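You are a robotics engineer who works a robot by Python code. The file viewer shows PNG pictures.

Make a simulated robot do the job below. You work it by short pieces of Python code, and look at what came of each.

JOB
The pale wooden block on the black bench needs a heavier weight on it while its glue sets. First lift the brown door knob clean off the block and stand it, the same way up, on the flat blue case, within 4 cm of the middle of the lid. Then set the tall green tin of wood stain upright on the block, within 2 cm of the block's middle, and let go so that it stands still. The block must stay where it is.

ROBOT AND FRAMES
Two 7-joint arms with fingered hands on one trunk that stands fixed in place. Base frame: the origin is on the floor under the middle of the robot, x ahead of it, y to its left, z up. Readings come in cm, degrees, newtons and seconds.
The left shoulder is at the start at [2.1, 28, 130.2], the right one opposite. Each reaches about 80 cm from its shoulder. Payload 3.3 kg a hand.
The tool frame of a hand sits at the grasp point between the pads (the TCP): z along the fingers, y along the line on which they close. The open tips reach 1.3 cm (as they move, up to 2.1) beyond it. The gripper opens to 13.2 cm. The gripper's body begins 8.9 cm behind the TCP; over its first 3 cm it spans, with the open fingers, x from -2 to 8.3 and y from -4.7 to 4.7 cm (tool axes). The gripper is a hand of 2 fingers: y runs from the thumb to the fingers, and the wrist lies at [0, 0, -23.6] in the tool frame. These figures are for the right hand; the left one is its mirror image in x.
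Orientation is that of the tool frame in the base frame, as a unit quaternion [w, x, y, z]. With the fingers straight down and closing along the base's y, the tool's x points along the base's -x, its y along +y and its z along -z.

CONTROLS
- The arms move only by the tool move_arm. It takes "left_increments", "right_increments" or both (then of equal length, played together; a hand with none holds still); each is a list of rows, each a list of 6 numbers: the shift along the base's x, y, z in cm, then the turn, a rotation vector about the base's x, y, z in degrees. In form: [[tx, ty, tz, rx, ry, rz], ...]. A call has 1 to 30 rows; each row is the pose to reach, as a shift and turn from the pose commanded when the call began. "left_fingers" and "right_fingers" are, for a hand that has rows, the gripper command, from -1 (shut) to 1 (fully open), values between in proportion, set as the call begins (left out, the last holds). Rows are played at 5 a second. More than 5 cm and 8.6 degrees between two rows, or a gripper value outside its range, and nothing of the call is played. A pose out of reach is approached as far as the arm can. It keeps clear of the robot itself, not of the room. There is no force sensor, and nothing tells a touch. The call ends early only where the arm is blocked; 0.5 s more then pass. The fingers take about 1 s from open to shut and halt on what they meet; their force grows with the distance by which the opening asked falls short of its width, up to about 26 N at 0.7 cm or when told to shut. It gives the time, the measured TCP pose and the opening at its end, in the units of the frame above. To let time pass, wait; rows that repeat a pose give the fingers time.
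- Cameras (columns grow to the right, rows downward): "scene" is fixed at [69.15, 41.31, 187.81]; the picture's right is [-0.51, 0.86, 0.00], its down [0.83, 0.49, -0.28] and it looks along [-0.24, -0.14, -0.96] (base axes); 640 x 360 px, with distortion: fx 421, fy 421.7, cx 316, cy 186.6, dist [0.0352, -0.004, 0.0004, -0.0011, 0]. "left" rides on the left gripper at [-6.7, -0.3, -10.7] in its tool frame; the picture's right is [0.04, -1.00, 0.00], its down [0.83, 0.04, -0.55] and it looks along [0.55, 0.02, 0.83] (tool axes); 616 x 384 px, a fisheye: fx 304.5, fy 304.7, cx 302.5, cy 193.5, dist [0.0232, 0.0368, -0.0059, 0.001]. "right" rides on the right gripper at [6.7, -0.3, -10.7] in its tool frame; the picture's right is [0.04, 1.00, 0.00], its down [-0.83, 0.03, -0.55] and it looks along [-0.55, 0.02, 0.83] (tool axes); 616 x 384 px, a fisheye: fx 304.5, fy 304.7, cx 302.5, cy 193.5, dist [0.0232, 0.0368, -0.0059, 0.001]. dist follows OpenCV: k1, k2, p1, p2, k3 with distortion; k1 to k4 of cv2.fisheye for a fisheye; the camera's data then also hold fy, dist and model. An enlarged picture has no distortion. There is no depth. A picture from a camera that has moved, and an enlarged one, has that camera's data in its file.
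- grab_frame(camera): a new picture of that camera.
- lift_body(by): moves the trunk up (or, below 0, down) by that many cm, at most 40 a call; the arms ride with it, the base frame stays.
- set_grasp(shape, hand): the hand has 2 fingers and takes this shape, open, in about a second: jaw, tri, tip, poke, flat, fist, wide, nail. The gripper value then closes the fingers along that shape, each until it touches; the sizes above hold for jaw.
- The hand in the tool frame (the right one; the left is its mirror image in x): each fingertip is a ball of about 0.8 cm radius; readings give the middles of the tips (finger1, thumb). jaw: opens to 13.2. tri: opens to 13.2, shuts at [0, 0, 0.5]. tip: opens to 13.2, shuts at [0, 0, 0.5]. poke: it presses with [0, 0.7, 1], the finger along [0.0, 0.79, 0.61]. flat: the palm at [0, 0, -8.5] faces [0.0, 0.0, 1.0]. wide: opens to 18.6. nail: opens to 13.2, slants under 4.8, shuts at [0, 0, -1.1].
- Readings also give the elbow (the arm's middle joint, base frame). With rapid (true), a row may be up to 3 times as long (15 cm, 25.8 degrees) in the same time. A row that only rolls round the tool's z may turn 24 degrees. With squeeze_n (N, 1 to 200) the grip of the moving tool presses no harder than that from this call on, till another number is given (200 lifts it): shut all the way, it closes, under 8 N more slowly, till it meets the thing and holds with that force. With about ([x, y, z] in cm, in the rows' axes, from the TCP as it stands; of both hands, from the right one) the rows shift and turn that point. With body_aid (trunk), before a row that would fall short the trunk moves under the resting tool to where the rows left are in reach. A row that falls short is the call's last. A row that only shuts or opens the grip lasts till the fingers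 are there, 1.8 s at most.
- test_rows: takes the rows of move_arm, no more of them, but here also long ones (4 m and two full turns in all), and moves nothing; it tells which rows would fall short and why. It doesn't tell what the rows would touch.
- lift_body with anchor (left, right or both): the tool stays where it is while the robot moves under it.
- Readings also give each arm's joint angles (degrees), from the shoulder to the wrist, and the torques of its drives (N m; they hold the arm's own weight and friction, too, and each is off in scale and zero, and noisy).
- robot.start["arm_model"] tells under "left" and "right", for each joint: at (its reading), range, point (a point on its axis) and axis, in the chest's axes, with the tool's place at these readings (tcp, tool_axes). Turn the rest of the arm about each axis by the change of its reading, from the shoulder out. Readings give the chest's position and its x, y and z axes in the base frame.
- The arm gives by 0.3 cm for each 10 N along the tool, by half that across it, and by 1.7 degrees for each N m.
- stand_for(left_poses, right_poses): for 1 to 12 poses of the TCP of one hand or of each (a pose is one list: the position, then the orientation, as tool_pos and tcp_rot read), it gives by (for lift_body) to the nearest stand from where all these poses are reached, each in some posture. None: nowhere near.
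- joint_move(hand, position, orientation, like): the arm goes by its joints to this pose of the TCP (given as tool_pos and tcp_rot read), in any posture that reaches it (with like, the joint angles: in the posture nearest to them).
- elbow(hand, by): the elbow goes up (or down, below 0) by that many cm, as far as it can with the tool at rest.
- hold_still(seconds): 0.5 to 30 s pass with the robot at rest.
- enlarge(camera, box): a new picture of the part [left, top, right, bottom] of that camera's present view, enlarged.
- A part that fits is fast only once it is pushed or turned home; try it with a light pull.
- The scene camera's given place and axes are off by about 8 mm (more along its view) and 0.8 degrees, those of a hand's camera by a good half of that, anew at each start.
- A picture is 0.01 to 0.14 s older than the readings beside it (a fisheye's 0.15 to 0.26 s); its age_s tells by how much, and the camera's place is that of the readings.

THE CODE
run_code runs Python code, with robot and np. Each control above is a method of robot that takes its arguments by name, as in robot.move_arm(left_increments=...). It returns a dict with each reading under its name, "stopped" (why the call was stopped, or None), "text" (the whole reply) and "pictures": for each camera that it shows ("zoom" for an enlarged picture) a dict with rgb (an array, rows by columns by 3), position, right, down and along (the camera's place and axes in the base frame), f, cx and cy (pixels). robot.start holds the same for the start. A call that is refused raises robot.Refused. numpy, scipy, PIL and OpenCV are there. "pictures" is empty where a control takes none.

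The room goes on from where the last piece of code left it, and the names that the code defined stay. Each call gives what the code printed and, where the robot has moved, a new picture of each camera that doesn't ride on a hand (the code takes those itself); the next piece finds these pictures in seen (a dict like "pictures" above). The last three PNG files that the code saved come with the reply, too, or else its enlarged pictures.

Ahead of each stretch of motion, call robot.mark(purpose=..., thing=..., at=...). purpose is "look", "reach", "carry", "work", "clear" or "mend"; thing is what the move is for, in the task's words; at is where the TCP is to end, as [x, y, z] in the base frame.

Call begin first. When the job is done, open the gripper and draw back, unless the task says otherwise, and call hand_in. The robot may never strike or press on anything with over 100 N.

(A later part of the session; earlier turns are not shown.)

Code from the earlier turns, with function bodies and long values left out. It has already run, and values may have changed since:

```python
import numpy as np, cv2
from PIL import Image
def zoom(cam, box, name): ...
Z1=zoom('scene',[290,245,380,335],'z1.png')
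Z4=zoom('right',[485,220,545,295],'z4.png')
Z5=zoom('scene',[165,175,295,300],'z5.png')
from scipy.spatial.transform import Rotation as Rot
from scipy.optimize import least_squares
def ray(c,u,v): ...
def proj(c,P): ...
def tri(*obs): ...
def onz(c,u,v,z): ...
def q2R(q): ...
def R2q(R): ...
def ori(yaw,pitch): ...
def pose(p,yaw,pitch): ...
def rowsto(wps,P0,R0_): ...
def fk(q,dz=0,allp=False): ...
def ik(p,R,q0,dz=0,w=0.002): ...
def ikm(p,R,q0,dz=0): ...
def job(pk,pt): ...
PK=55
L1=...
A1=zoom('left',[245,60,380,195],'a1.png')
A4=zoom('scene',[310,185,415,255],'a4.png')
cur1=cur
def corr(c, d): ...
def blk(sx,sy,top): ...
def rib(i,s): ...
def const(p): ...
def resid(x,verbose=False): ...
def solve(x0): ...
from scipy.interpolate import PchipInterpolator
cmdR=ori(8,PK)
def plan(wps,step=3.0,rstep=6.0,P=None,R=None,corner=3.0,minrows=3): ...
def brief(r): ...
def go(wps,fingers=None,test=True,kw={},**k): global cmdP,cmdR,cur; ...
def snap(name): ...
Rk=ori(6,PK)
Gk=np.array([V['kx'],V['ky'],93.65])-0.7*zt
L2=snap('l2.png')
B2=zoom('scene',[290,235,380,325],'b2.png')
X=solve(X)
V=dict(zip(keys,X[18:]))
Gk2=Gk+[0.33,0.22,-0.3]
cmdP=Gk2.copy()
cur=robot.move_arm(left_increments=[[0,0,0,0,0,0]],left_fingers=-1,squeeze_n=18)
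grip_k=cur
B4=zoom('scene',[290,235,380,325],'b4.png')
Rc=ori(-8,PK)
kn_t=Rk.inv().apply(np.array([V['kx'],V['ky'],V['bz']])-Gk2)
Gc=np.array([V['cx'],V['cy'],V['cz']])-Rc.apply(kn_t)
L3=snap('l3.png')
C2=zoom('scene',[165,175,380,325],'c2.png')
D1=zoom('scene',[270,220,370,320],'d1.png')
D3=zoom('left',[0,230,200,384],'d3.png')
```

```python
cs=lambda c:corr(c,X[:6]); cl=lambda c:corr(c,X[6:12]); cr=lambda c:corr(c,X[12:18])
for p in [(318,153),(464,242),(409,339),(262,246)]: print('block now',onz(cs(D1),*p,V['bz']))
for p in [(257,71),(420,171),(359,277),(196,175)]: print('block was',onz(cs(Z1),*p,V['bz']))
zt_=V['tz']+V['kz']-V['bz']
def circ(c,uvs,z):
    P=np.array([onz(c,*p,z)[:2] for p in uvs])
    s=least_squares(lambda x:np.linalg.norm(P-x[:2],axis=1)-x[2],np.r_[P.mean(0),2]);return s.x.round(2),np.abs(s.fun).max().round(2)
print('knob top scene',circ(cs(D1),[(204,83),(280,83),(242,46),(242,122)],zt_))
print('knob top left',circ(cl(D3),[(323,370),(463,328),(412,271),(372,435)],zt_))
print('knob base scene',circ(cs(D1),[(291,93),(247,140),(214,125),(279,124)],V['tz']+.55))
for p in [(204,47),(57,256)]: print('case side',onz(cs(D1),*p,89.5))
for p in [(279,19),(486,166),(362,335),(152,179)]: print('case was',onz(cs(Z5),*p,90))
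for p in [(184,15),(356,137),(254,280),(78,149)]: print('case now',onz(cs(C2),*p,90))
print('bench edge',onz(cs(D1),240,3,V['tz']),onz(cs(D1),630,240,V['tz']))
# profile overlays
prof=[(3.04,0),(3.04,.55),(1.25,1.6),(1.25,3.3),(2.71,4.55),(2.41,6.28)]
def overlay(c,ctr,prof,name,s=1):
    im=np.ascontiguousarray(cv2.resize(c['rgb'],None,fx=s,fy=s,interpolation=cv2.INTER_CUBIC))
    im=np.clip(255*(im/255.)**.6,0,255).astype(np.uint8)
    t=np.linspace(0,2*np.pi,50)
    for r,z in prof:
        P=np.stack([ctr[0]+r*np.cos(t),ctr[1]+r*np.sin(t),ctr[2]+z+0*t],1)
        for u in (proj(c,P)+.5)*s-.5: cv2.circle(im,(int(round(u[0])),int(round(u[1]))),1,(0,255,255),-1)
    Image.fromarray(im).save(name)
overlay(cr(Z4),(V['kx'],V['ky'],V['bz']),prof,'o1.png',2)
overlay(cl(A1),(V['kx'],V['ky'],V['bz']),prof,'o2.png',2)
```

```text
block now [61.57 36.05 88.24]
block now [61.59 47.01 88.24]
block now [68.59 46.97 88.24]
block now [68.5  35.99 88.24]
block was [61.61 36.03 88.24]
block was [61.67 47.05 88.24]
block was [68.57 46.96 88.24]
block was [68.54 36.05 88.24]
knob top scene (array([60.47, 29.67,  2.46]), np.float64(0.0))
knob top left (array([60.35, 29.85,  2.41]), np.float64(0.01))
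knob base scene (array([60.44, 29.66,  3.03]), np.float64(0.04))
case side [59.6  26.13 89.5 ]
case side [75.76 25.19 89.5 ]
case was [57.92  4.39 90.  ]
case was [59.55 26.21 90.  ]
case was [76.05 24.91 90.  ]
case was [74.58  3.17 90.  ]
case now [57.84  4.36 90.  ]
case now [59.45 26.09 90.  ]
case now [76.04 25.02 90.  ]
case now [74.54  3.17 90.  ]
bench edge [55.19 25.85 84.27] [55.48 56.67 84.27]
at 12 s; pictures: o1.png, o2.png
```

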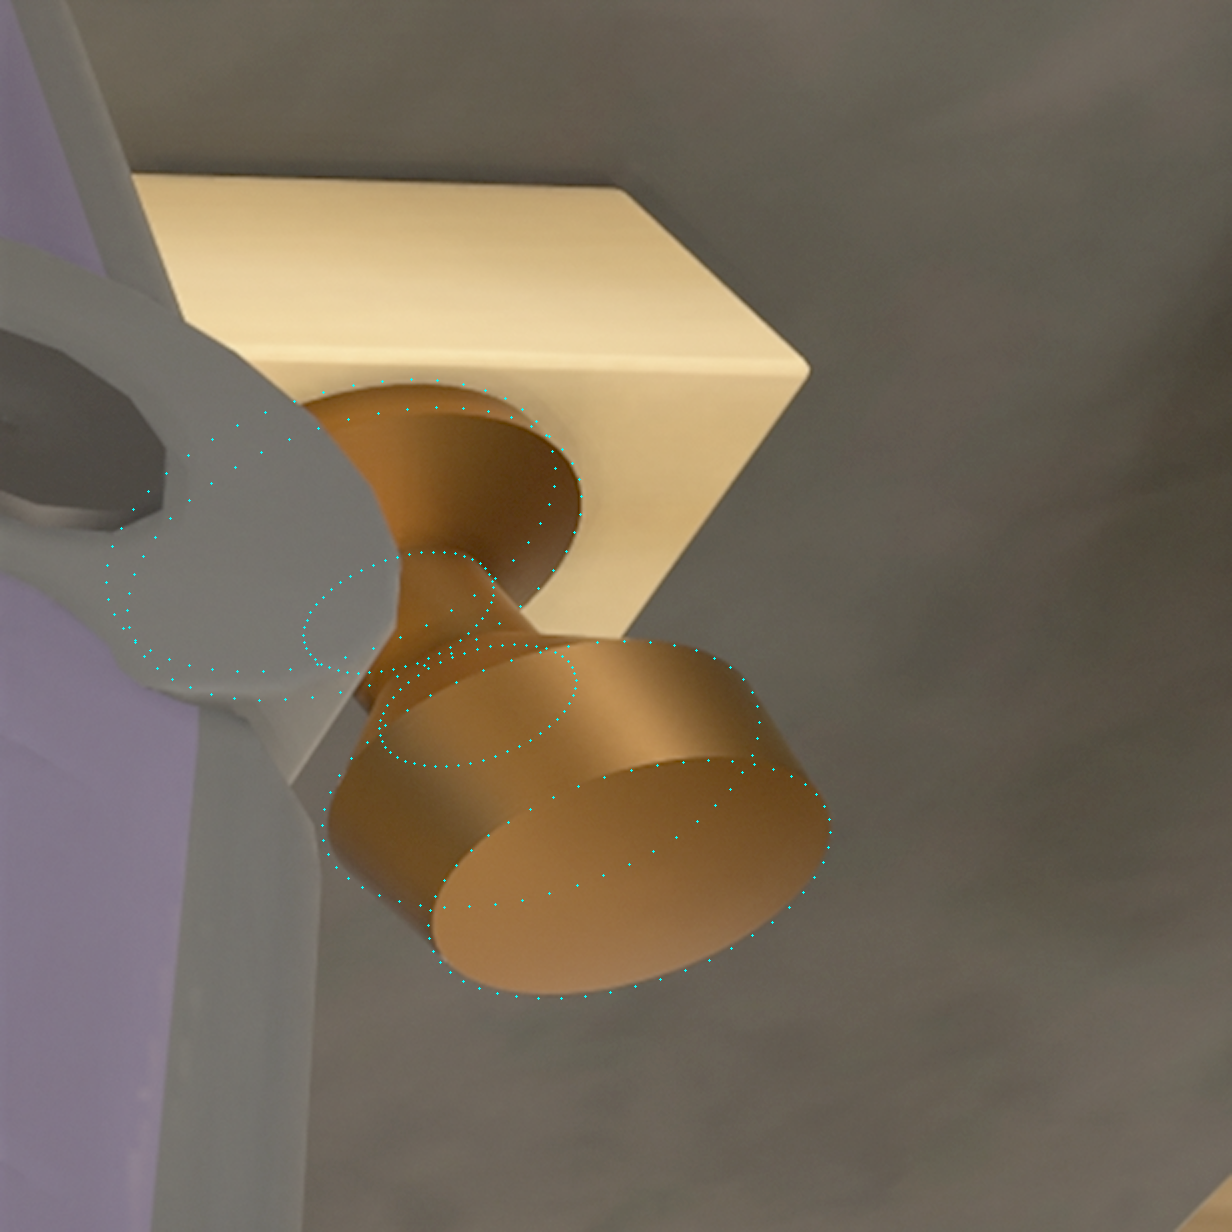

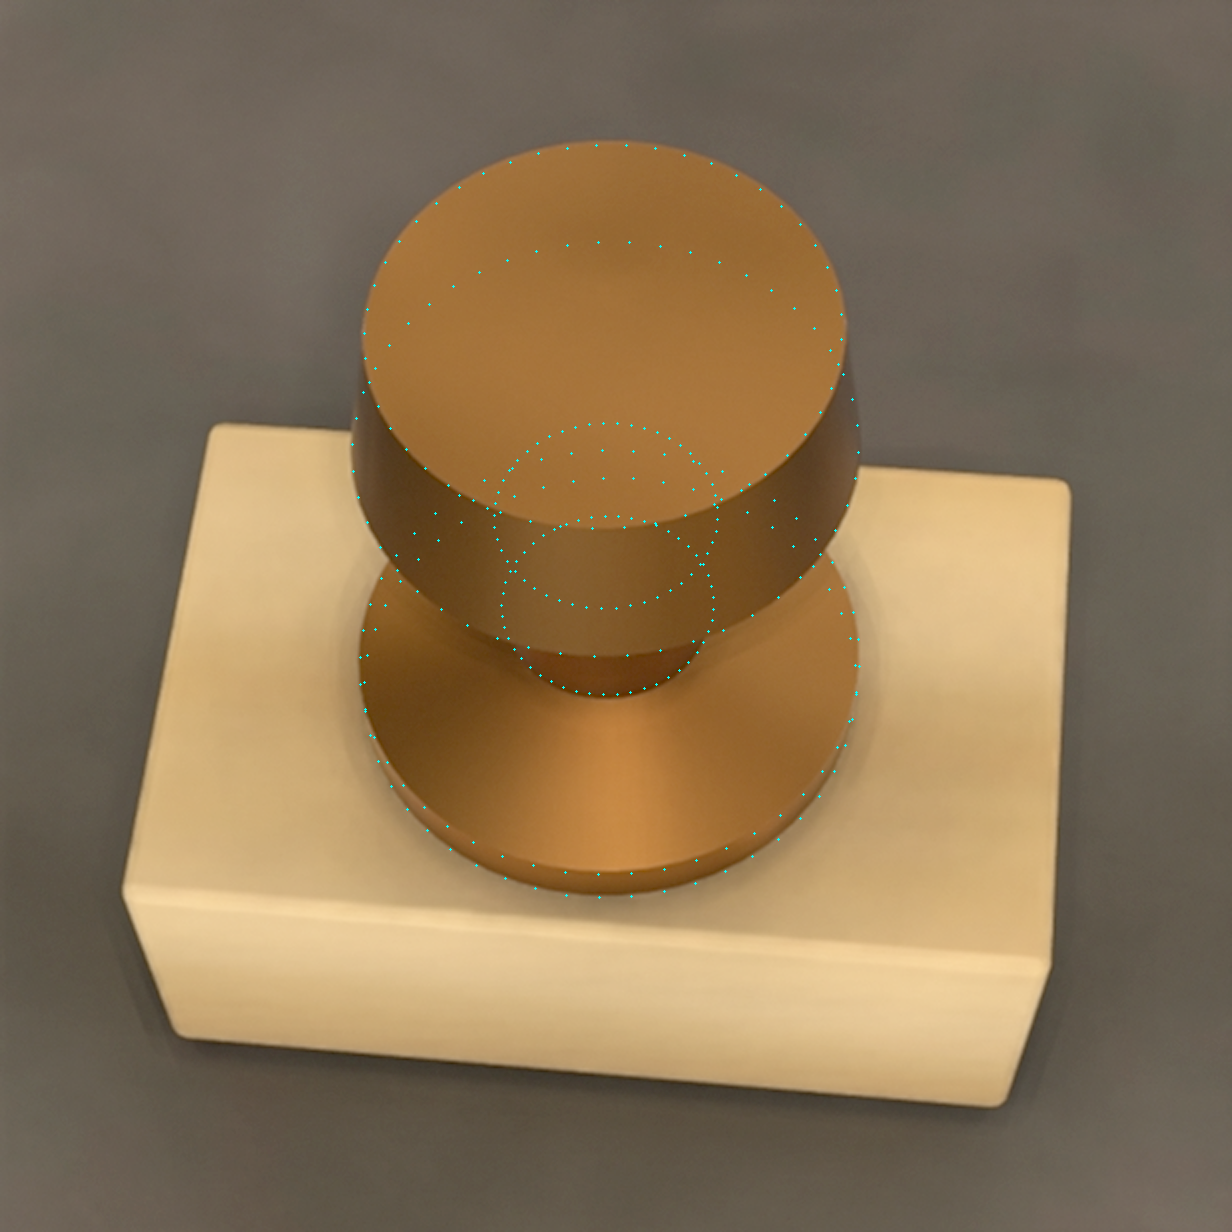

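```python
cur3=cur
def intool(c,uv,P,R,xt):
    o,d=ray(c,*uv);o=R.inv().apply(o-P);d=R.inv().apply(d);p=o+d*(xt-o[0])/d[0];return p[1:].round(2)
E1=zoom('scene',[200,165,280,245],'e1.png')
data={13.2:(A4,cur1['left_tool_pos'],cur1['left_tcp_rot'],[(468,52),(496,171),(493,251),(482,295)],[(325,-3),(214,56),(157,113),(133,150)]),
 7.86:(B2,[64.36,41.33,94.11],[0.459,-0.045,0.887,0.024],[(427,95),(443,180),(418,229),(391,243)],[(315,38),(240,80),(235,138),(228,163)]),
 4.72:(B4,grip_k['left_tool_pos'],grip_k['left_tcp_rot'],[(427,100),(432,189),(396,230),(365,235)],[(318,45),(247,96),(256,156),(259,184)])}
for g,(c,P,q,f,t) in data.items():
    R=q2R(q);P=np.array(P)
    print(g,'finger',[intool(cs(c),uv,P,R,x) for uv,x in zip(f,(0,-1.1,-1,0))])
    print(g,'thumb ',[intool(cs(c),uv,P,R,x) for uv,x in zip(t,(0,-1.1,-1,0))])
# discs as the hand camera sees them
for g,c,P,q,pp in ((13.2,L1,cur1['left_tool_pos'],cur1['left_tcp_rot'],[(237,528),(261,415),(985,493),(965,385)]),(7.86,L2,[64.36,41.33,94.11],[0.459,-0.045,0.887,0.024],[(239,525),(321,405),(1000,499),(879,387)]),(0,L3,cur3['left_tool_pos'],cur3['left_tcp_rot'],[(381,491),(499,384),(864,467),(707,388)])):
    print(g,[intool(cl(c),(u/2,v/2),np.array(P),q2R(q),x) for (u,v),x in zip(pp,(-1.1,-1,-1.2,-1))])
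```

```text
e1.png (358, 640, 3) {'position': array([ 69.15,  41.31, 187.81]), 'right': array([-0.5116,  0.8592,  0.    ]), 'down': array([ 0.8255,  0.4915, -0.2774]), 'along': array([-0.2384, -0.1419, -0.9607]), 'f': 1892.2, 'cx': 660.3, 'cy': 96.7, 'age_s': 0.023}
13.2 finger [array([ 3.18, -8.68]), array([ 5.86, -5.02]), array([ 7.  , -1.86]), array([7.43, 0.5 ])]
13.2 thumb  [array([-2.65, -8.6 ]), array([-5.77, -5.04]), array([-7.07, -1.86]), array([-7.52,  0.46])]
7.86 finger [array([ 3.24, -8.53]), array([ 5.82, -4.96]), array([ 5.77, -1.54]), array([4.87, 0.62])]
7.86 thumb  [array([-3.33, -8.79]), array([-6.07, -5.19]), array([-5.11, -1.75]), array([-4.99,  0.51])]
4.72 finger [array([ 3.1 , -8.69]), array([ 5.25, -4.6 ]), array([ 4.49, -1.31]), array([3.17, 0.46])]
4.72 thumb  [array([-3.3 , -8.91]), array([-5.65, -4.9 ]), array([-3.95, -1.71]), array([-3.23,  0.45])]
13.2 [array([ 5.45, -5.33]), array([ 6.61, -2.28]), array([-5.42, -5.19]), array([-6.71, -2.16])]
7.86 [array([ 5.5 , -5.07]), array([ 5.41, -1.82]), array([-5.56, -5.2 ]), array([-4.88, -1.96])]
0 [array([ 3.39, -4.14]), array([ 1.98, -1.1 ]), array([-3.92, -4.11]), array([-1.86, -1.51])]
at 12 s; pictures: e1.png
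```

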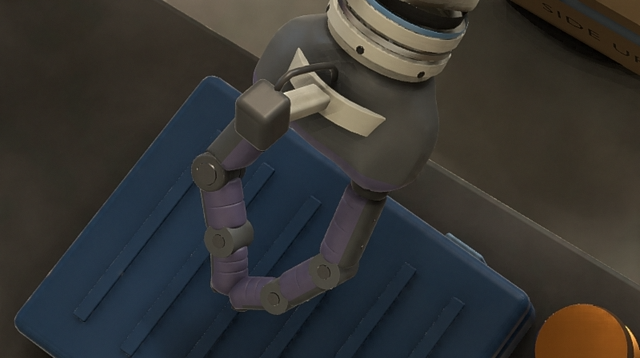

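```python
G_=[-0.6,4.72,7.86,13.2]
F_=np.array([[(3.1,-8.8),(3.55,-4.05),(2.05,-1.0),(.42,.46)],[(3.1,-8.8),(5.15,-4.65),(4.4,-1.35),(3.1,.52)],[(3.1,-8.8),(5.7,-5),(5.65,-1.65),(4.67,.53)],[(3.1,-8.8),(5.75,-5.1),(6.9,-1.95),(7.44,.47)]])
T_=np.array([[(-3.1,-8.8),(-4.1,-4.05),(-1.9,-1.45),(-.59,.4)],[(-3.1,-8.8),(-5.55,-4.9),(-3.9,-1.7),(-3.23,.43)],[(-3.1,-8.8),(-5.9,-5.2),(-5.05,-1.85),(-4.85,.51)],[(-3.1,-8.8),(-5.7,-5.1),(-6.95,-1.95),(-7.53,.55)]])
Fi=PchipInterpolator(G_,F_);Ti=PchipInterpolator(G_,T_)
def hand(g,body=True):
    P=[];r=[]
    for J in (Fi(g),Ti(g)):
        for i,rad in enumerate((1.05,.95,.83)):
            for t in np.linspace(0,1,7): P.append(np.r_[0,J[i]*(1-t)+J[i+1]*t]);r.append(rad)
        P+=[np.r_[0,J[1]],np.r_[0,J[2]]];r+=[1.35,1.15]
    if body:
        for y in (-2.5,0,2.5):
            for z in (-10.7,-12.5): P.append([0,y,z]);r.append(2.3)
        for z,rr in ((-15,3.6),(-19,4.2),(-23.6,6)): P.append([0,0,z]);r.append(rr)
    return np.array(P),np.array(r)
def sdbox(P,c,h,yaw=0,rd=0):
    Q=np.abs(Rot.from_euler('z',-yaw,degrees=True).apply(P-np.array(c)))-(np.array(h)-rd)
    return np.linalg.norm(np.maximum(Q,0),axis=1)+np.minimum(Q.max(1),0)-rd
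def sdlathe(P,c,prof):
    q=np.stack([np.hypot(P[:,0]-c[0],P[:,1]-c[1]),P[:,2]-c[2]],1)
    pr=np.array([(0,prof[0][1])]+list(prof)+[(0,prof[-1][1])],float);d=np.full(len(q),1e9)
    for a,b in zip(pr[:-1],pr[1:]):
        t=np.clip((q-a)@(b-a)/((b-a)@(b-a)),0,1);d=np.minimum(d,np.linalg.norm(q-a-t[:,None]*(b-a),axis=1))
    ins=(q[:,0]<np.interp(q[:,1],[p[1] for p in prof],[p[0] for p in prof]))&(q[:,1]>0)&(q[:,1]<prof[-1][1])
    return np.where(ins,-d,d)
KN=np.array([60.43,29.72,V['tz']])
tinprof=[(4.1,0),(4.1,20.3)]
def clear(p,R,g,kn=None,tin=None):
    H,r=hand(g);W=p+R.apply(H)
    return dict(case=(sdbox(W,(66.98,14.65,87.35),(8.45,11.05,3.1),-3.8,.6)-r).min(),block=(sdbox(W,(65.1,41.5,86.25),(3.5,5.5,2))-r).min(),
      bench=(sdbox(W,(85,0,82.27),(29.8,71,2))-r).min(),knob=(sdlathe(W,KN if kn is None else kn,prof)-r).min(),tin=(sdlathe(W,(V['nx'],V['ny'],V['tz']) if tin is None else tin,tinprof)-r).min())
rd=lambda d:{k:round(float(v),2) for k,v in d.items()}
for pit in (60,68,75,82):
  for yaw in (-20,-28,-35,-42):
    R=ori(yaw,pit);p=KN+[0,0,2.55]-0.48*R.apply([0,0,1])
    print(pit,yaw,'open4',rd(clear(p,R,4)),'| shut',rd(clear(p,R,2.5))['knob'])
for pit in (60,68,75):
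  for yaw in (-28,-35):
    R=ori(yaw,pit);p=KN+[0,0,2.55]-0.48*R.apply([0,0,1])
    for dz in (0,-8,-14):
        q,e=ikm(p,R,np.array(cur['left_joint angles']),dz);print(pit,yaw,dz,q.round(0),round(e,2),fk(q,dz,True)[2][3].round(0))
```

```text
60 -20 open4 {'case': 0.08, 'block': 1.11, 'bench': 1.7, 'knob': 0.5, 'tin': 19.8} | shut -0.1
60 -28 open4 {'case': 0.37, 'block': 0.84, 'bench': 1.7, 'knob': 0.5, 'tin': 17.8} | shut -0.1
60 -35 open4 {'case': 0.68, 'block': 0.39, 'bench': 1.7, 'knob': 0.5, 'tin': 15.28} | shut -0.1
60 -42 open4 {'case': 1.01, 'block': -0.01, 'bench': 1.7, 'knob': 0.5, 'tin': 12.74} | shut -0.1
68 -20 open4 {'case': 0.08, 'block': 1.13, 'bench': 1.71, 'knob': 0.66, 'tin': 19.72} | shut -0.1
68 -28 open4 {'case': 0.37, 'block': 0.86, 'bench': 1.71, 'knob': 0.66, 'tin': 18.13} | shut -0.1
68 -35 open4 {'case': 0.68, 'block': 0.43, 'bench': 1.71, 'knob': 0.66, 'tin': 15.45} | shut -0.1
68 -42 open4 {'case': 1.02, 'block': -0.12, 'bench': 1.71, 'knob': 0.66, 'tin': 12.74} | shut -0.1
75 -20 open4 {'case': 0.08, 'block': 1.15, 'bench': 1.71, 'knob': 0.66, 'tin': 19.67} | shut -0.1
75 -28 open4 {'case': 0.38, 'block': 0.86, 'bench': 1.71, 'knob': 0.66, 'tin': 18.37} | shut -0.1
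75 -35 open4 {'case': 0.68, 'block': 0.48, 'bench': 1.71, 'knob': 0.66, 'tin': 15.61} | shut -0.1
75 -42 open4 {'case': 1.02, 'block': -0.05, 'bench': 1.71, 'knob': 0.66, 'tin': 12.79} | shut -0.1
82 -20 open4 {'case': 0.08, 'block': 1.16, 'bench': 1.65, 'knob': 0.66, 'tin': 19.63} | shut -0.1
82 -28 open4 {'case': 0.38, 'block': 0.85, 'bench': 1.65, 'knob': 0.66, 'tin': 18.54} | shut -0.1
82 -35 open4 {'case': 0.69, 'block': 0.48, 'bench': 1.65, 'knob': 0.66, 'tin': 15.72} | shut -0.1
82 -42 open4 {'case': 1.02, 'block': -0.04, 'bench': 1.65, 'knob': 0.66, 'tin': 12.84} | shut -0.1
60 -28 0 [  67.   35. -134.   54.   28.    1. -166.] 0.0 [ 25.  43. 118.]
60 -28 -8 [  83.   44. -134.   76.   19.   -4. -171.] 0.0 [ 24.  47. 117.]
60 -28 -14 [  94.   49. -134.   86.   11.   -6. -171.] 0.0 [ 23.  49. 115.]
60 -35 0 [  64.   32. -135.   42.   32.   13. -164.] 0.0 [ 24.  42. 117.]
60 -35 -8 [  82.   43. -137.   68.   22.    7. -171.] 0.0 [ 24.  46. 117.]
60 -35 -14 [  95.   48. -139.   79.   15.    6. -171.] 0.0 [ 23.  48. 116.]
68 -28 0 [  58.   31. -133.   42.   41.    2. -164.] 0.0 [ 23.  41. 115.]
68 -28 -8 [  77.   43. -138.   71.   34.   -5. -171.] 0.0 [ 24.  46. 115.]
68 -28 -14 [  90.   47. -142.   83.   29.   -8. -171.] 0.01 [ 23.  48. 114.]
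68 -35 0 [  50.   25. -123.   18.   43.   24. -161.] 0.01 [ 22.  38. 111.]
68 -35 -8 [  75.   42. -136.   62.   35.    7. -170.] 0.0 [ 24.  46. 114.]
68 -35 -14 [  89.   47. -141.   76.   30.    5. -171.] 0.01 [ 23.  48. 113.]
75 -28 0 [  44.   22. -113.   16.   46.   18. -165.] 0.02 [ 21.  37. 109.]
75 -28 -8 [  69.   41. -136.   63.   45.   -4. -171.] 0.01 [ 23.  45. 112.]
75 -28 -14 [  85.   45. -145.   78.   43.   -9. -171.] 0.01 [ 24.  47. 112.]
75 -35 0 [  43.   22. -103.   11.   43.   34. -171.] 5.86 [ 21.  36. 109.]
75 -35 -8 [  66.   39. -134.   52.   47.    9. -167.] 0.01 [ 23.  45. 111.]
75 -35 -14 [  81.   46. -140.   70.   42.    5. -171.] 0.01 [ 23.  48. 110.]
at 12 s; pictures: none, as the robot has not moved
```

```python
Rn=ori(-32,61);fw=Rot.from_euler('z',-32,degrees=True).apply([1,0,0])
Gn=KN+[0,0,2.55]-0.48*Rn.apply([0,0,1])
preN=Gn-5.5*fw+[0,0,0.7]
w=[((55.5,27,97.5),ori(-22,58)),(Gn-7*fw+[0,0,4.5],Rn),(preN,Rn)]
def pathclear(wps,g,**k):
    rows=plan(wps,step=1.0,rstep=2,corner=k.pop('corner',3));m={}
    for r in rows:
        c=clear(cmdP+r[:3],Rot.from_rotvec(r[3:],degrees=True)*cmdR,g,**k)
        for a in c: m[a]=min(m.get(a,99),c[a])
    return rd(m)
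print(Gn,preN,pathclear(w,4.1,corner=5),pathclear(w+[(Gn-3.5*fw,Rn),(Gn,Rn)],4.1))
Rc2=ori(-20,61)
Gc2=np.array([V['cx'],V['cy'],V['cz']])+[0,0,2.55]-0.48*Rc2.apply([0,0,1])
t=robot.test_rows(left_increments=[[float(x) for x in r] for r in rowsto(w+[(Gn,Rn),(Gn+[0,0,10],Rn),(Gc2+[0,0,3],Rc2),(Gc2,Rc2)],cmdP,cmdR)])['text'];print(t)
```

```text
[60.0739746  29.94246936 87.05378228] [55.40971007 32.85702531 87.75378228] {'case': 5.86, 'block': 3.62, 'bench': 2.4, 'knob': 2.84, 'tin': 16.75} {'case': 0.52, 'block': 0.58, 'bench': 1.7, 'knob': 0.56, 'tin': 16.39}
left hand would fall short: row 2 (row 2: joint 3, 7 at its end (1 is at the shoulder); short by 4.5 cm and 5.0 degrees; another posture of the arm reaches the last pose; with body_aid the robot looks for a place from which the rows are in reach)
left fingertips at the last pose, as now bent (base frame): [[67.1, 14.9, 93.1], [66.7, 14.0, 93.1]]
at 12 s; pictures: scene
```

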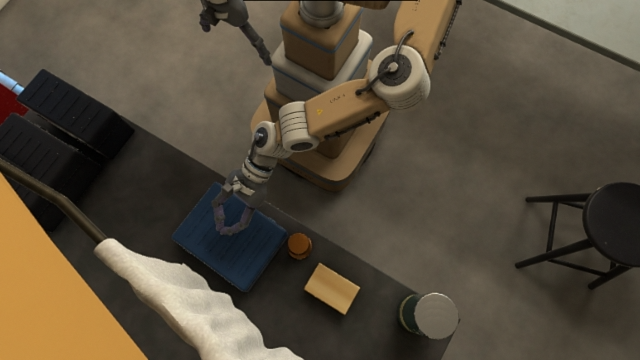

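```python
for pit,yaw,back in ((61,-32,4.8),(57,-32,4.8),(55,-31,4.8),(52,-31,4.8)):
    Rn=ori(yaw,pit);fw=Rot.from_euler('z',yaw,degrees=True).apply([1,0,0])
    Gn=KN+[0,0,2.55]-0.48*Rn.apply([0,0,1]);preN=Gn-back*fw+[0,0,0.7]
    w=[((56.5,29,96.5),ori(-24,50)),(Gn-5.6*fw+[0,0,4.5],ori(yaw+2,pit-3)),(preN,Rn)]
    rows=plan(w,corner=4)
    t=robot.test_rows(left_increments=rows)['text'].split('\n')[0]
    print(pit,yaw,len(rows),t,pathclear(w,4.1,corner=4),pathclear(w+[(Gn-3*fw,Rn),(Gn,Rn)],4.1),rd(clear(Gn,Rn,2.5))['knob'])
    print('   ',robot.test_rows(left_increments=plan(w+[(Gn-3*fw,Rn),(Gn,Rn),(Gn+[0,0,10],Rn)]))['text'].split('\n')[0])
    q=np.array(cur['left_joint angles'])
    for p,R in w+[(Gn,Rn)]:
        q,e=ikm(np.array(p),R,q);print('    ',q.round(0),round(e,2))
```

```text
61 -32 13 every row is in reach {'case': 5.16, 'block': 3.15, 'bench': 2.4, 'knob': 2.2, 'tin': 17.15} {'case': 0.52, 'block': 0.58, 'bench': 1.7, 'knob': 0.56, 'tin': 16.39} -0.1
    every row is in reach
     [  91.   49. -129.   93.   -3.  -15. -168.] 0.0
     [  83.   47. -146.   77.   29.   -2. -171.] 0.9
     [  69.   42. -138.   62.   35.    4. -171.] 0.01
     [  65.   33. -135.   47.   32.    8. -165.] 0.0
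57 -32 13 every row is in reach {'case': 5.16, 'block': 3.15, 'bench': 2.4, 'knob': 2.2, 'tin': 17.21} {'case': 0.52, 'block': 0.57, 'bench': 1.7, 'knob': 0.46, 'tin': 16.28} -0.1
    every row is in reach
     [  91.   49. -129.   93.   -3.  -15. -168.] 0.0
     [  86.   47. -145.   79.   22.   -2. -171.] 0.01
     [  73.   43. -140.   65.   29.    3. -171.] 0.0
     [  69.   34. -135.   51.   26.    7. -166.] 0.0
55 -31 12 every row is in reach {'case': 5.1, 'block': 3.24, 'bench': 2.4, 'knob': 2.2, 'tin': 17.38} {'case': 0.47, 'block': 0.63, 'bench': 1.7, 'knob': 0.41, 'tin': 16.58} -0.1
    every row is in reach
     [  91.   49. -129.   93.   -3.  -15. -168.] 0.0
     [  87.   48. -143.   81.   17.   -4. -171.] 0.01
     [  75.   43. -140.   68.   25.    1. -171.] 0.0
     [  71.   34. -135.   54.   22.    6. -166.] 0.0
52 -31 12 every row is in reach {'case': 5.1, 'block': 3.22, 'bench': 2.4, 'knob': 2.2, 'tin': 17.32} {'case': 0.47, 'block': 0.64, 'bench': 1.7, 'knob': 0.34, 'tin': 16.51} -0.1
    every row is in reach
     [  91.   49. -129.   93.   -3.  -15. -168.] 0.0
     [  88.   48. -140.   82.   10.   -3. -171.] 0.01
     [  77.   43. -139.   70.   20.    1. -171.] 0.0
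     [  73.   34. -135.   56.   17.    6. -166.] 0.0
at 12 s; pictures: scene
```

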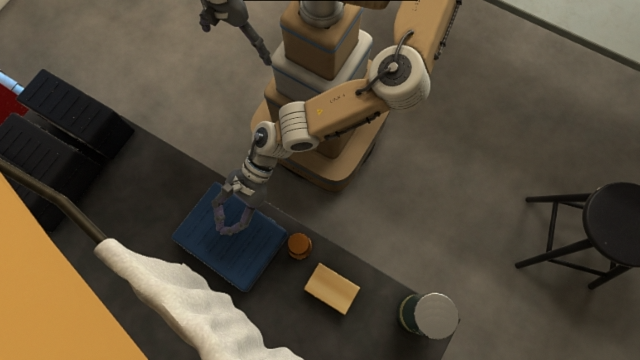

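```python
pit,yaw,back=58,-32,4.8
Rn=ori(yaw,pit);fw=Rot.from_euler('z',yaw,degrees=True).apply([1,0,0])
Gn=KN+[0,0,2.55]-0.48*Rn.apply([0,0,1]);preN=Gn-back*fw+[0,0,0.7]
w=[((56.5,29,96.5),ori(-24,51)),(Gn-5.6*fw+[0,0,4.5],ori(yaw+2,pit-4)),(preN,Rn)]
gv=lambda g: g/13.2*2-1
robot.mark(purpose='mend',thing='brown door knob',at=[float(x) for x in preN])
go(w,fingers=gv(4.1),corner=4,step=2.6)
L4=snap('l4.png')
F1=zoom('left',[200,20,420,240],'f1.png')
F2=zoom('scene',[260,190,350,280],'f2.png')
overlay(cl(F1),KN,prof,'o3.png',1)
```

```text
14 rows
stopped None | t 15.1 | pos [56.06, 32.53, 87.73] rot [0.465, 0.241, 0.841, -0.134] gap 4.05 tips [[-0.04, 2.8, 0.55], [-0.03, -2.99, 0.44]]
  q [72.8, 44.0, -138.2, 67.3, 29.2, 2.3, -173.1] tau [16.41, 3.24, 3.14, -1.4, 0.97, -0.16, 0.0] elbow [22.62, 47.03, 121.01] chest [0.58, 0.25, 129.86]
f1.png (616, 616, 3) {'position': array([51.32, 35.13, 99.2 ]), 'right': array([-0.548 , -0.8359, -0.0336]), 'down': array([-0.7552,  0.5117, -0.4096]), 'along': array([ 0.3595, -0.199 , -0.9117]), 'f': 735.4, 'cx': 285.0, 'cy': 492.4, 'age_s': 0.221}
f2.png (358, 640, 3) {'position': array([ 69.15,  41.31, 187.81]), 'right': array([-0.5116,  0.8592,  0.    ]), 'down': array([ 0.8255,  0.4915, -0.2774]), 'along': array([-0.2384, -0.1419, -0.9607]), 'f': 1683.0, 'cx': 363.8, 'cy': -13.6, 'age_s': 0.048}
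at 15 s; pictures: scene, f1.png, f2.png, o3.png
```

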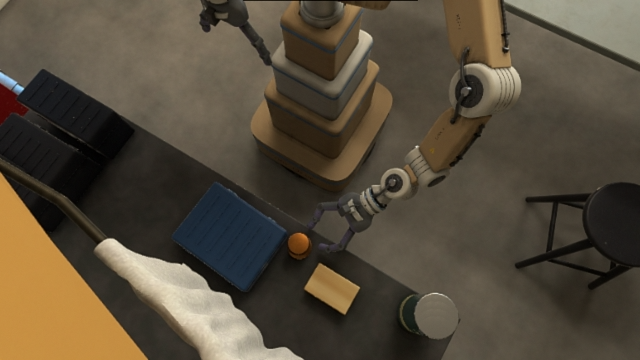

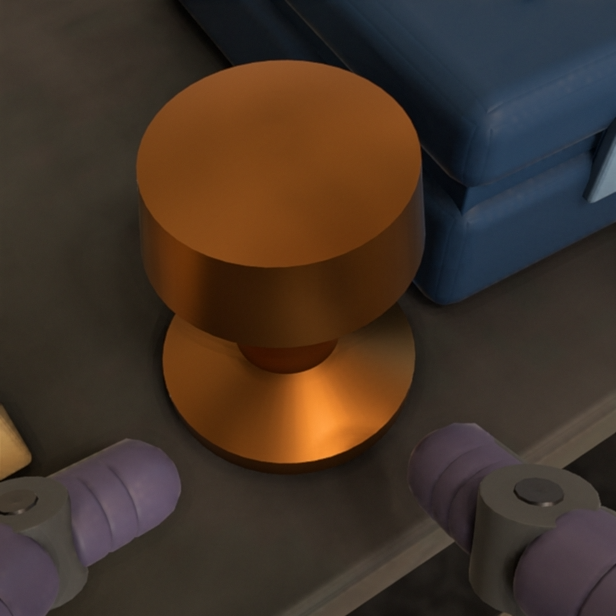

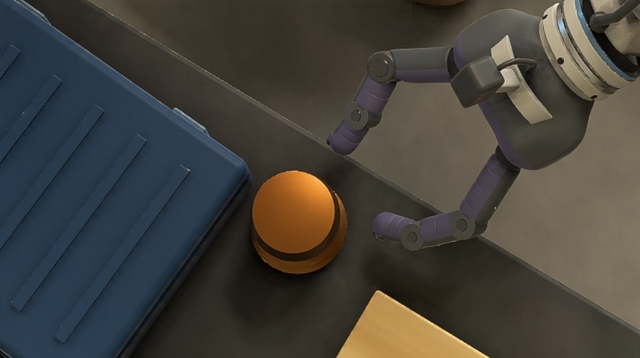

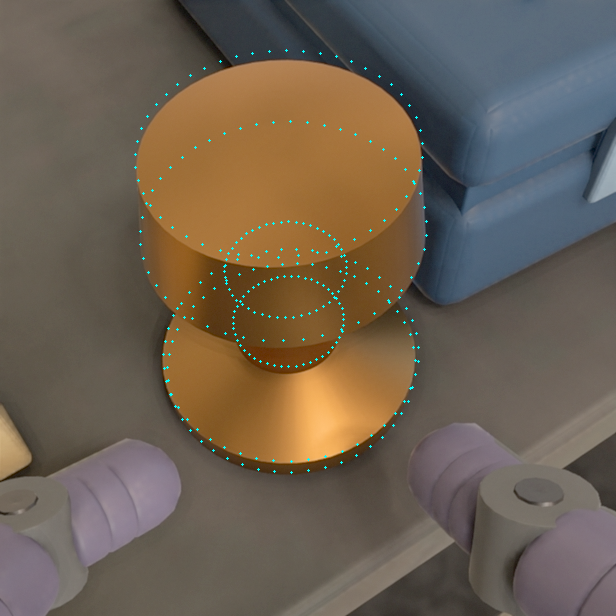

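```python
def fitlathe(obs,x0):
    def f(x):
        r=[]
        for c,uvs,rad,z in obs:
            for uv in uvs:
                o,d=ray(c,*uv);p=o+d*(x[2]+z-o[2])/d[2];r.append(np.hypot(*(p[:2]-x[:2]))-rad)
        return r
    s=least_squares(f,x0);return s.x.round(2),np.round(s.fun,2)
o1=[(cl(F1),[(137,168),(421,162),(280,60),(279,267)],2.41,6.28),(cl(F1),[(283,346)],2.71,4.55),(cl(F1),[(163,360),(415,358),(291,463)],3.02,.55),(cl(F1),[(291,473)],3.02,0)]
o2=[(cs(F2),[(252,212),(335,212),(294,171),(294,253)],2.41,6.28)]
print(fitlathe(o1,KN));print(fitlathe(o1+o2,KN))
tips4=np.array(cur['left_tool_pos'])+q2R(cur['left_tcp_rot']).apply(cur['left_fingertips'])
print(tips4,proj(cs(F2),tips4),proj(cl(F1),tips4))
print('tri tips',tri((cs(F2),388,226),(cl(F1),136,485)),tri((cs(F2),343,140),(cl(F1),455,468)))
```

```text
(array([60.46, 29.72, 84.06]), array([-0.01,  0.03,  0.  ,  0.04, -0.01,  0.04, -0.  , -0.01, -0.02]))
(array([60.44, 29.69, 84.07]), array([ 0.03, -0.01, -0.01,  0.04, -0.  ,  0.08, -0.05, -0.  , -0.02,
        0.07, -0.02,  0.06, -0.08]))
[[57.9575021  34.64541536 87.46807707]
 [54.80402625 29.78860469 87.52534979]] [[388.63676932 226.28216623]
 [346.64885521 140.61952228]] [[132.70442595 483.31872316]
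 [455.9947449  474.52334407]]
tri tips (array([57.95, 34.6 , 87.36]), [0.01, 0.01]) (array([54.91, 29.62, 87.41]), [0.06, 0.06])
at 15 s; pictures: none, as the robot has not moved
```

```python
KN=np.array([60.45,29.70,84.15])
Gn=KN+[0,0,2.55]-Rn.apply([0,-0.08,0.48])
robot.mark(purpose='mend',thing='brown door knob',at=[float(x) for x in Gn])
r=go([(Gn-2.6*fw,Rn),(Gn,Rn)],step=1.6,corner=1.5)
if r and not r['stopped'] and np.linalg.norm(np.array(r['left_tool_pos'])-Gn)<0.3:
    tau0=np.array(r['left_joint torques'])
    cur=robot.move_arm(left_increments=[[0,0,0,0,0,0]],left_fingers=gv(2.0),squeeze_n=10);brief(cur)
grip_n=cur
H1=zoom('left',[200,90,420,310],'h1.png')
H2=zoom('scene',[260,190,350,280],'h2.png')
```

```text
7 rows
stopped None | t 16.8 | pos [60.23, 29.92, 86.88] rot [0.465, 0.241, 0.841, -0.134] gap 4.05 tips [[-0.04, 2.8, 0.55], [-0.03, -2.99, 0.44]]
  q [68.7, 35.1, -133.9, 53.0, 26.0, 6.2, -167.8] tau [17.46, 2.12, 2.83, -2.54, 0.9, -0.21, 0.03] elbow [24.65, 43.13, 118.85] chest [0.6, 0.22, 129.86]
stopped None | t 18.3 | pos [60.19, 29.94, 86.89] rot [0.465, 0.241, 0.841, -0.134] gap 2.15 tips [[0.04, 1.71, 0.34], [0.02, -1.73, 0.39]]
  q [68.8, 35.2, -134.0, 53.2, 26.0, 6.1, -167.9] tau [18.74, 3.14, 2.58, -2.18, 1.04, -0.23, 0.01] elbow [24.72, 43.04, 118.88] chest [0.59, 0.23, 129.86]
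h1.png (616, 616, 3) {'position': array([55.43, 32.72, 98.23]), 'right': array([-0.5459, -0.8372, -0.0339]), 'down': array([-0.7552,  0.5091, -0.4129]), 'along': array([ 0.3629, -0.1999, -0.9102]), 'f': 780.3, 'cx': 285.0, 'cy': 288.1, 'age_s': 0.228}
h2.png (358, 640, 3) {'position': array([ 69.15,  41.31, 187.81]), 'right': array([-0.5116,  0.8592,  0.    ]), 'down': array([ 0.8255,  0.4915, -0.2774]), 'along': array([-0.2384, -0.1419, -0.9607]), 'f': 1683.0, 'cx': 363.8, 'cy': -13.6, 'age_s': 0.022}
at 18 s; pictures: scene, h1.png, h2.png
```

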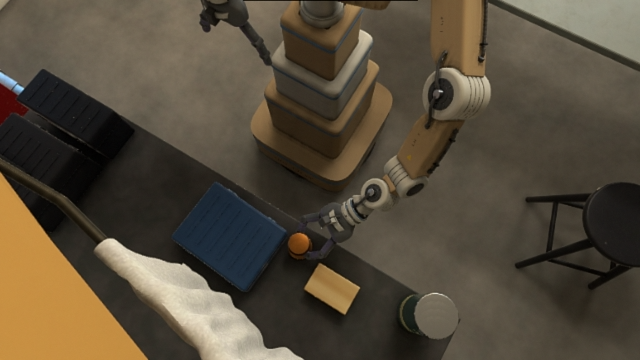

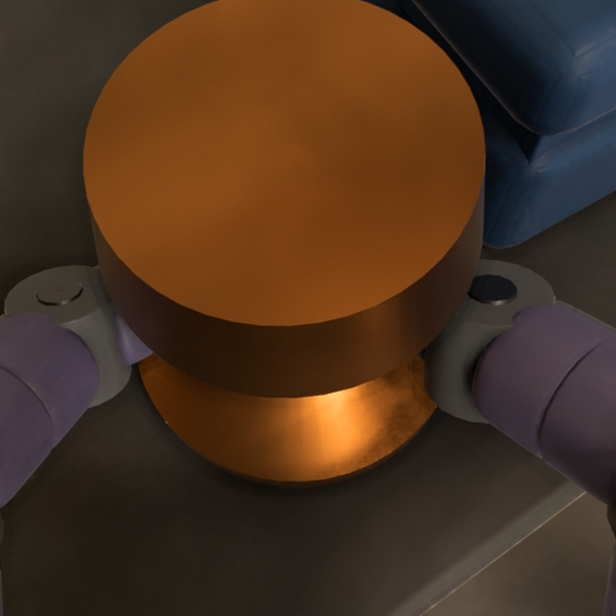

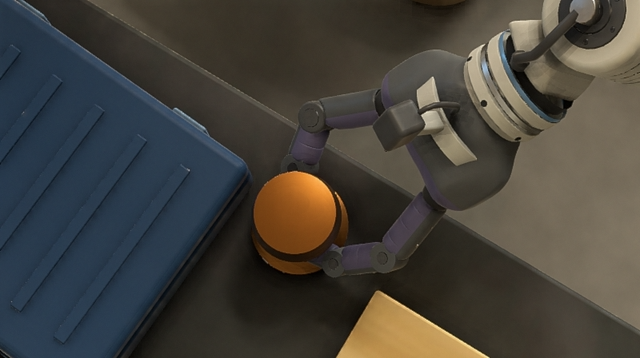

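```python
up1=Gn+[-0.3,0.5,2.0]
robot.mark(purpose='mend',thing='brown door knob',at=[float(x) for x in up1])
go([(up1,Rn)],step=1.0)
def pic(cam,box):
    z=robot.enlarge(camera=cam,box=box)['pictures']['zoom'];return z
H3=pic('left',[200,60,420,280]);H4=pic('scene',[260,190,350,280])
t1=cur['clock']
r=robot.hold_still(seconds=1.0);brief(r)
H5=pic('left',[200,60,420,280]);H6=pic('scene',[260,190,350,280])
Image.fromarray(np.hstack([H3['rgb'],H5['rgb']])).save('h35.png')
Image.fromarray(np.hstack([H4['rgb'],H6['rgb']])).save('h46.png')
```

```text
6 rows
stopped None | t 20.0 | pos [59.88, 30.34, 88.91] rot [0.465, 0.241, 0.841, -0.134] gap 2.19 tips [[0.04, 1.71, 0.34], [0.02, -1.73, 0.39]]
  q [73.5, 38.5, -135.5, 60.4, 24.5, 4.3, -169.2] tau [18.47, 1.84, 3.86, -2.79, 1.34, -0.16, 0.1] elbow [24.57, 44.58, 120.98] chest [0.63, 0.24, 129.86]
stopped None | t 21.0 | pos [59.88, 30.34, 88.9] rot [0.465, 0.241, 0.841, -0.134] gap 2.07 tips [[0.0, 1.83, 0.52], [0.05, -1.92, 0.44]]
  q [73.5, 38.5, -135.5, 60.4, 24.5, 4.3, -169.2] tau [19.16, 2.09, 3.6, -2.56, 1.32, -0.19, 0.02] elbow [24.57, 44.58, 120.98] chest [0.63, 0.24, 129.86]
at 21 s; pictures: scene, h35.png, h46.png
```

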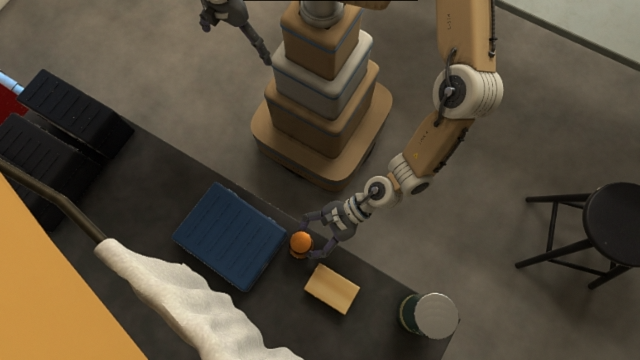

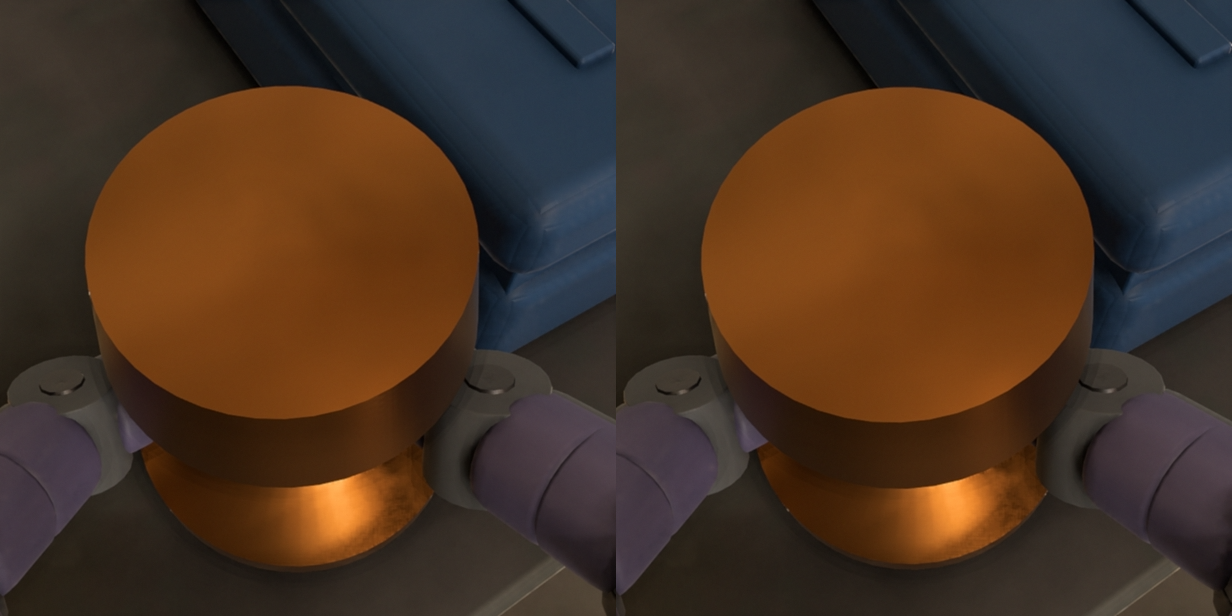

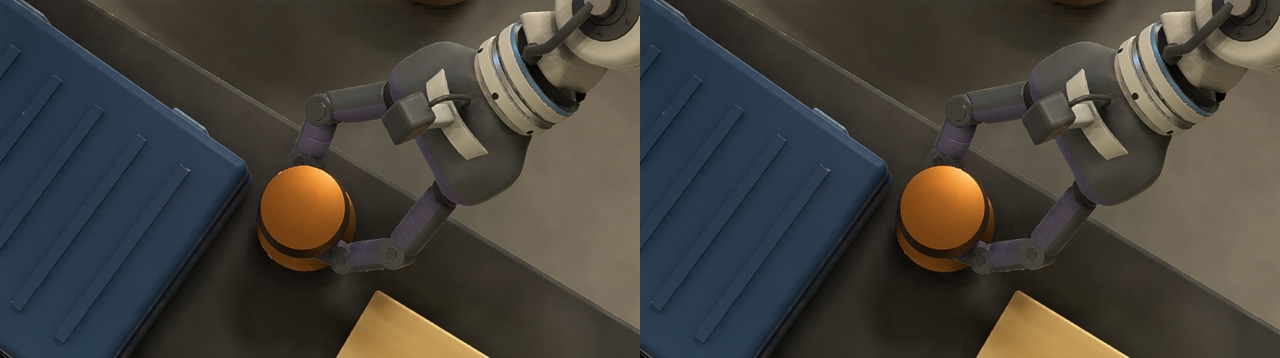

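```python
Rc2=ori(-20,58)
kn_t=Rn.inv().apply(KN+[0,0,-0.17]-Gn)
Gc2=np.array([V['cx'],V['cy']+0.05,90.42])-Rc2.apply(kn_t)
print(Gc2)
robot.mark(purpose='carry',thing='brown door knob',at=[float(x) for x in Gc2])
top=np.r_[up1[:2],Gc2[2]+3.4]
go([(top,Rn),(Gc2+[0,0,3.2],Rc2),(Gc2+[0,0,1.0],Rc2)],step=2.4,corner=2.2)
L5=snap('l5.png')
I1=zoom('left',[130,20,480,370],'i1.png')
I2=zoom('scene',[165,175,295,300],'i2.png')
I3=zoom('right',[300,200,460,330],'i3.png')
```

```text
[66.62059188 14.80779522 93.39436125]
14 rows
stopped None | t 24.5 | pos [66.64, 14.79, 94.37] rot [0.478, 0.152, 0.861, -0.085] gap 1.92 tips [[0.0, 1.83, 0.52], [0.0, -1.78, 0.48]]
  q [79.2, 17.1, -124.3, 60.6, 0.4, -20.1, -157.0] tau [22.46, 0.18, 4.17, -2.06, 1.21, -0.37, 0.03] elbow [29.57, 34.24, 123.39] chest [0.78, 0.15, 130.3]
i1.png (616, 616, 3) {'position': array([ 61.43,  16.43, 105.69]), 'right': array([-0.3632, -0.9311, -0.0331]), 'down': array([-0.8421,  0.3433, -0.4158]), 'along': array([ 0.3985, -0.1231, -0.9089]), 'f': 429.8, 'cx': 302.4, 'cy': 304.5, 'age_s': 0.228}
i2.png (358, 640, 3) {'position': array([ 69.15,  41.31, 187.81]), 'right': array([-0.5116,  0.8592,  0.    ]), 'down': array([ 0.8255,  0.4915, -0.2774]), 'along': array([-0.2384, -0.1419, -0.9607]), 'f': 1212.9, 'cx': 566.3, 'cy': 33.2, 'age_s': 0.022}
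i3.png (616, 616, 3) {'position': array([ 27.87,   0.31, 125.25]), 'right': array([-0.0414,  0.9992, -0.0032]), 'down': array([0.8337, 0.0363, 0.5509]), 'along': array([ 0.5505,  0.0201, -0.8346]), 'f': 1008.6, 'cx': 8.8, 'cy': 34.1, 'age_s': 0.161}
at 24 s; pictures: scene, i1.png, i2.png, i3.png
```

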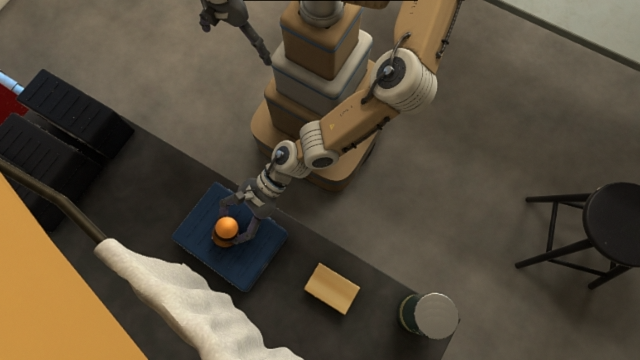

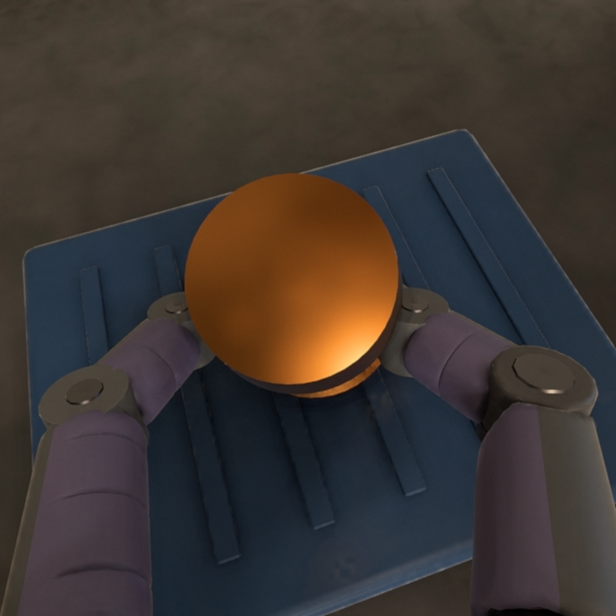

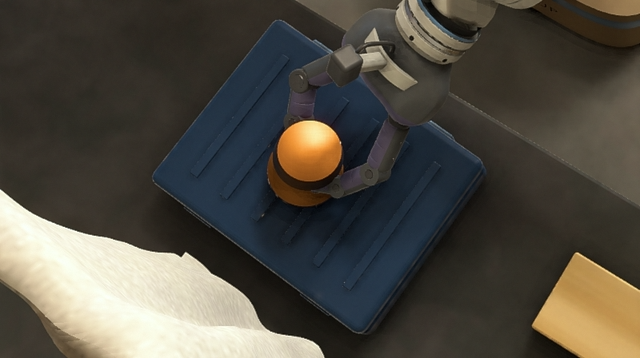

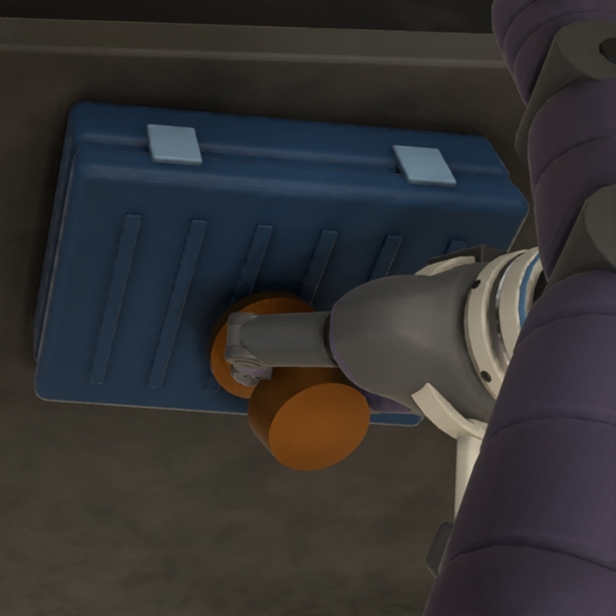

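```python
def fitpose(obs,x0):
    def f(x):
        n=Rot.from_rotvec([x[3],x[4],0],degrees=True).apply([0,0,1]);r=[]
        for c,uvs,rad,z,w in obs:
            ctr=x[:3]+n*z
            for uv in uvs:
                o,d=ray(c,*uv);p=o+d*((ctr-o)@n)/(d@n);r.append(w*(np.linalg.norm(p-ctr)-rad))
        return r
    s=least_squares(f,x0);return s.x,np.round(s.fun,2)
I4=zoom('scene',[200,205,255,260],'i4.png')
I5=zoom('left',[200,90,420,310],'i5.png')
I6=zoom('right',[355,265,425,335],'i6.png')
```

```text
i4.png (358, 640, 3) {'position': array([ 69.15,  41.31, 187.81]), 'right': array([-0.5116,  0.8592,  0.    ]), 'down': array([ 0.8255,  0.4915, -0.2774]), 'along': array([-0.2384, -0.1419, -0.9607]), 'f': 2752.7, 'cx': 896.6, 'cy': -119.9, 'age_s': 0.022}
i5.png (616, 616, 3) {'position': array([ 61.43,  16.43, 105.69]), 'right': array([-0.3632, -0.9311, -0.0331]), 'down': array([-0.8421,  0.3433, -0.4158]), 'along': array([ 0.3985, -0.1231, -0.9089]), 'f': 780.3, 'cx': 285.0, 'cy': 288.1, 'age_s': 0.228}
i6.png (616, 616, 3) {'position': array([ 27.87,   0.31, 125.25]), 'right': array([-0.0414,  0.9992, -0.0032]), 'down': array([0.8337, 0.0363, 0.5509]), 'along': array([ 0.5505,  0.0201, -0.8346]), 'f': 2174.7, 'cx': -378.1, 'cy': -523.9, 'age_s': 0.161}
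at 24 s; pictures: i4.png, i5.png, i6.png
```

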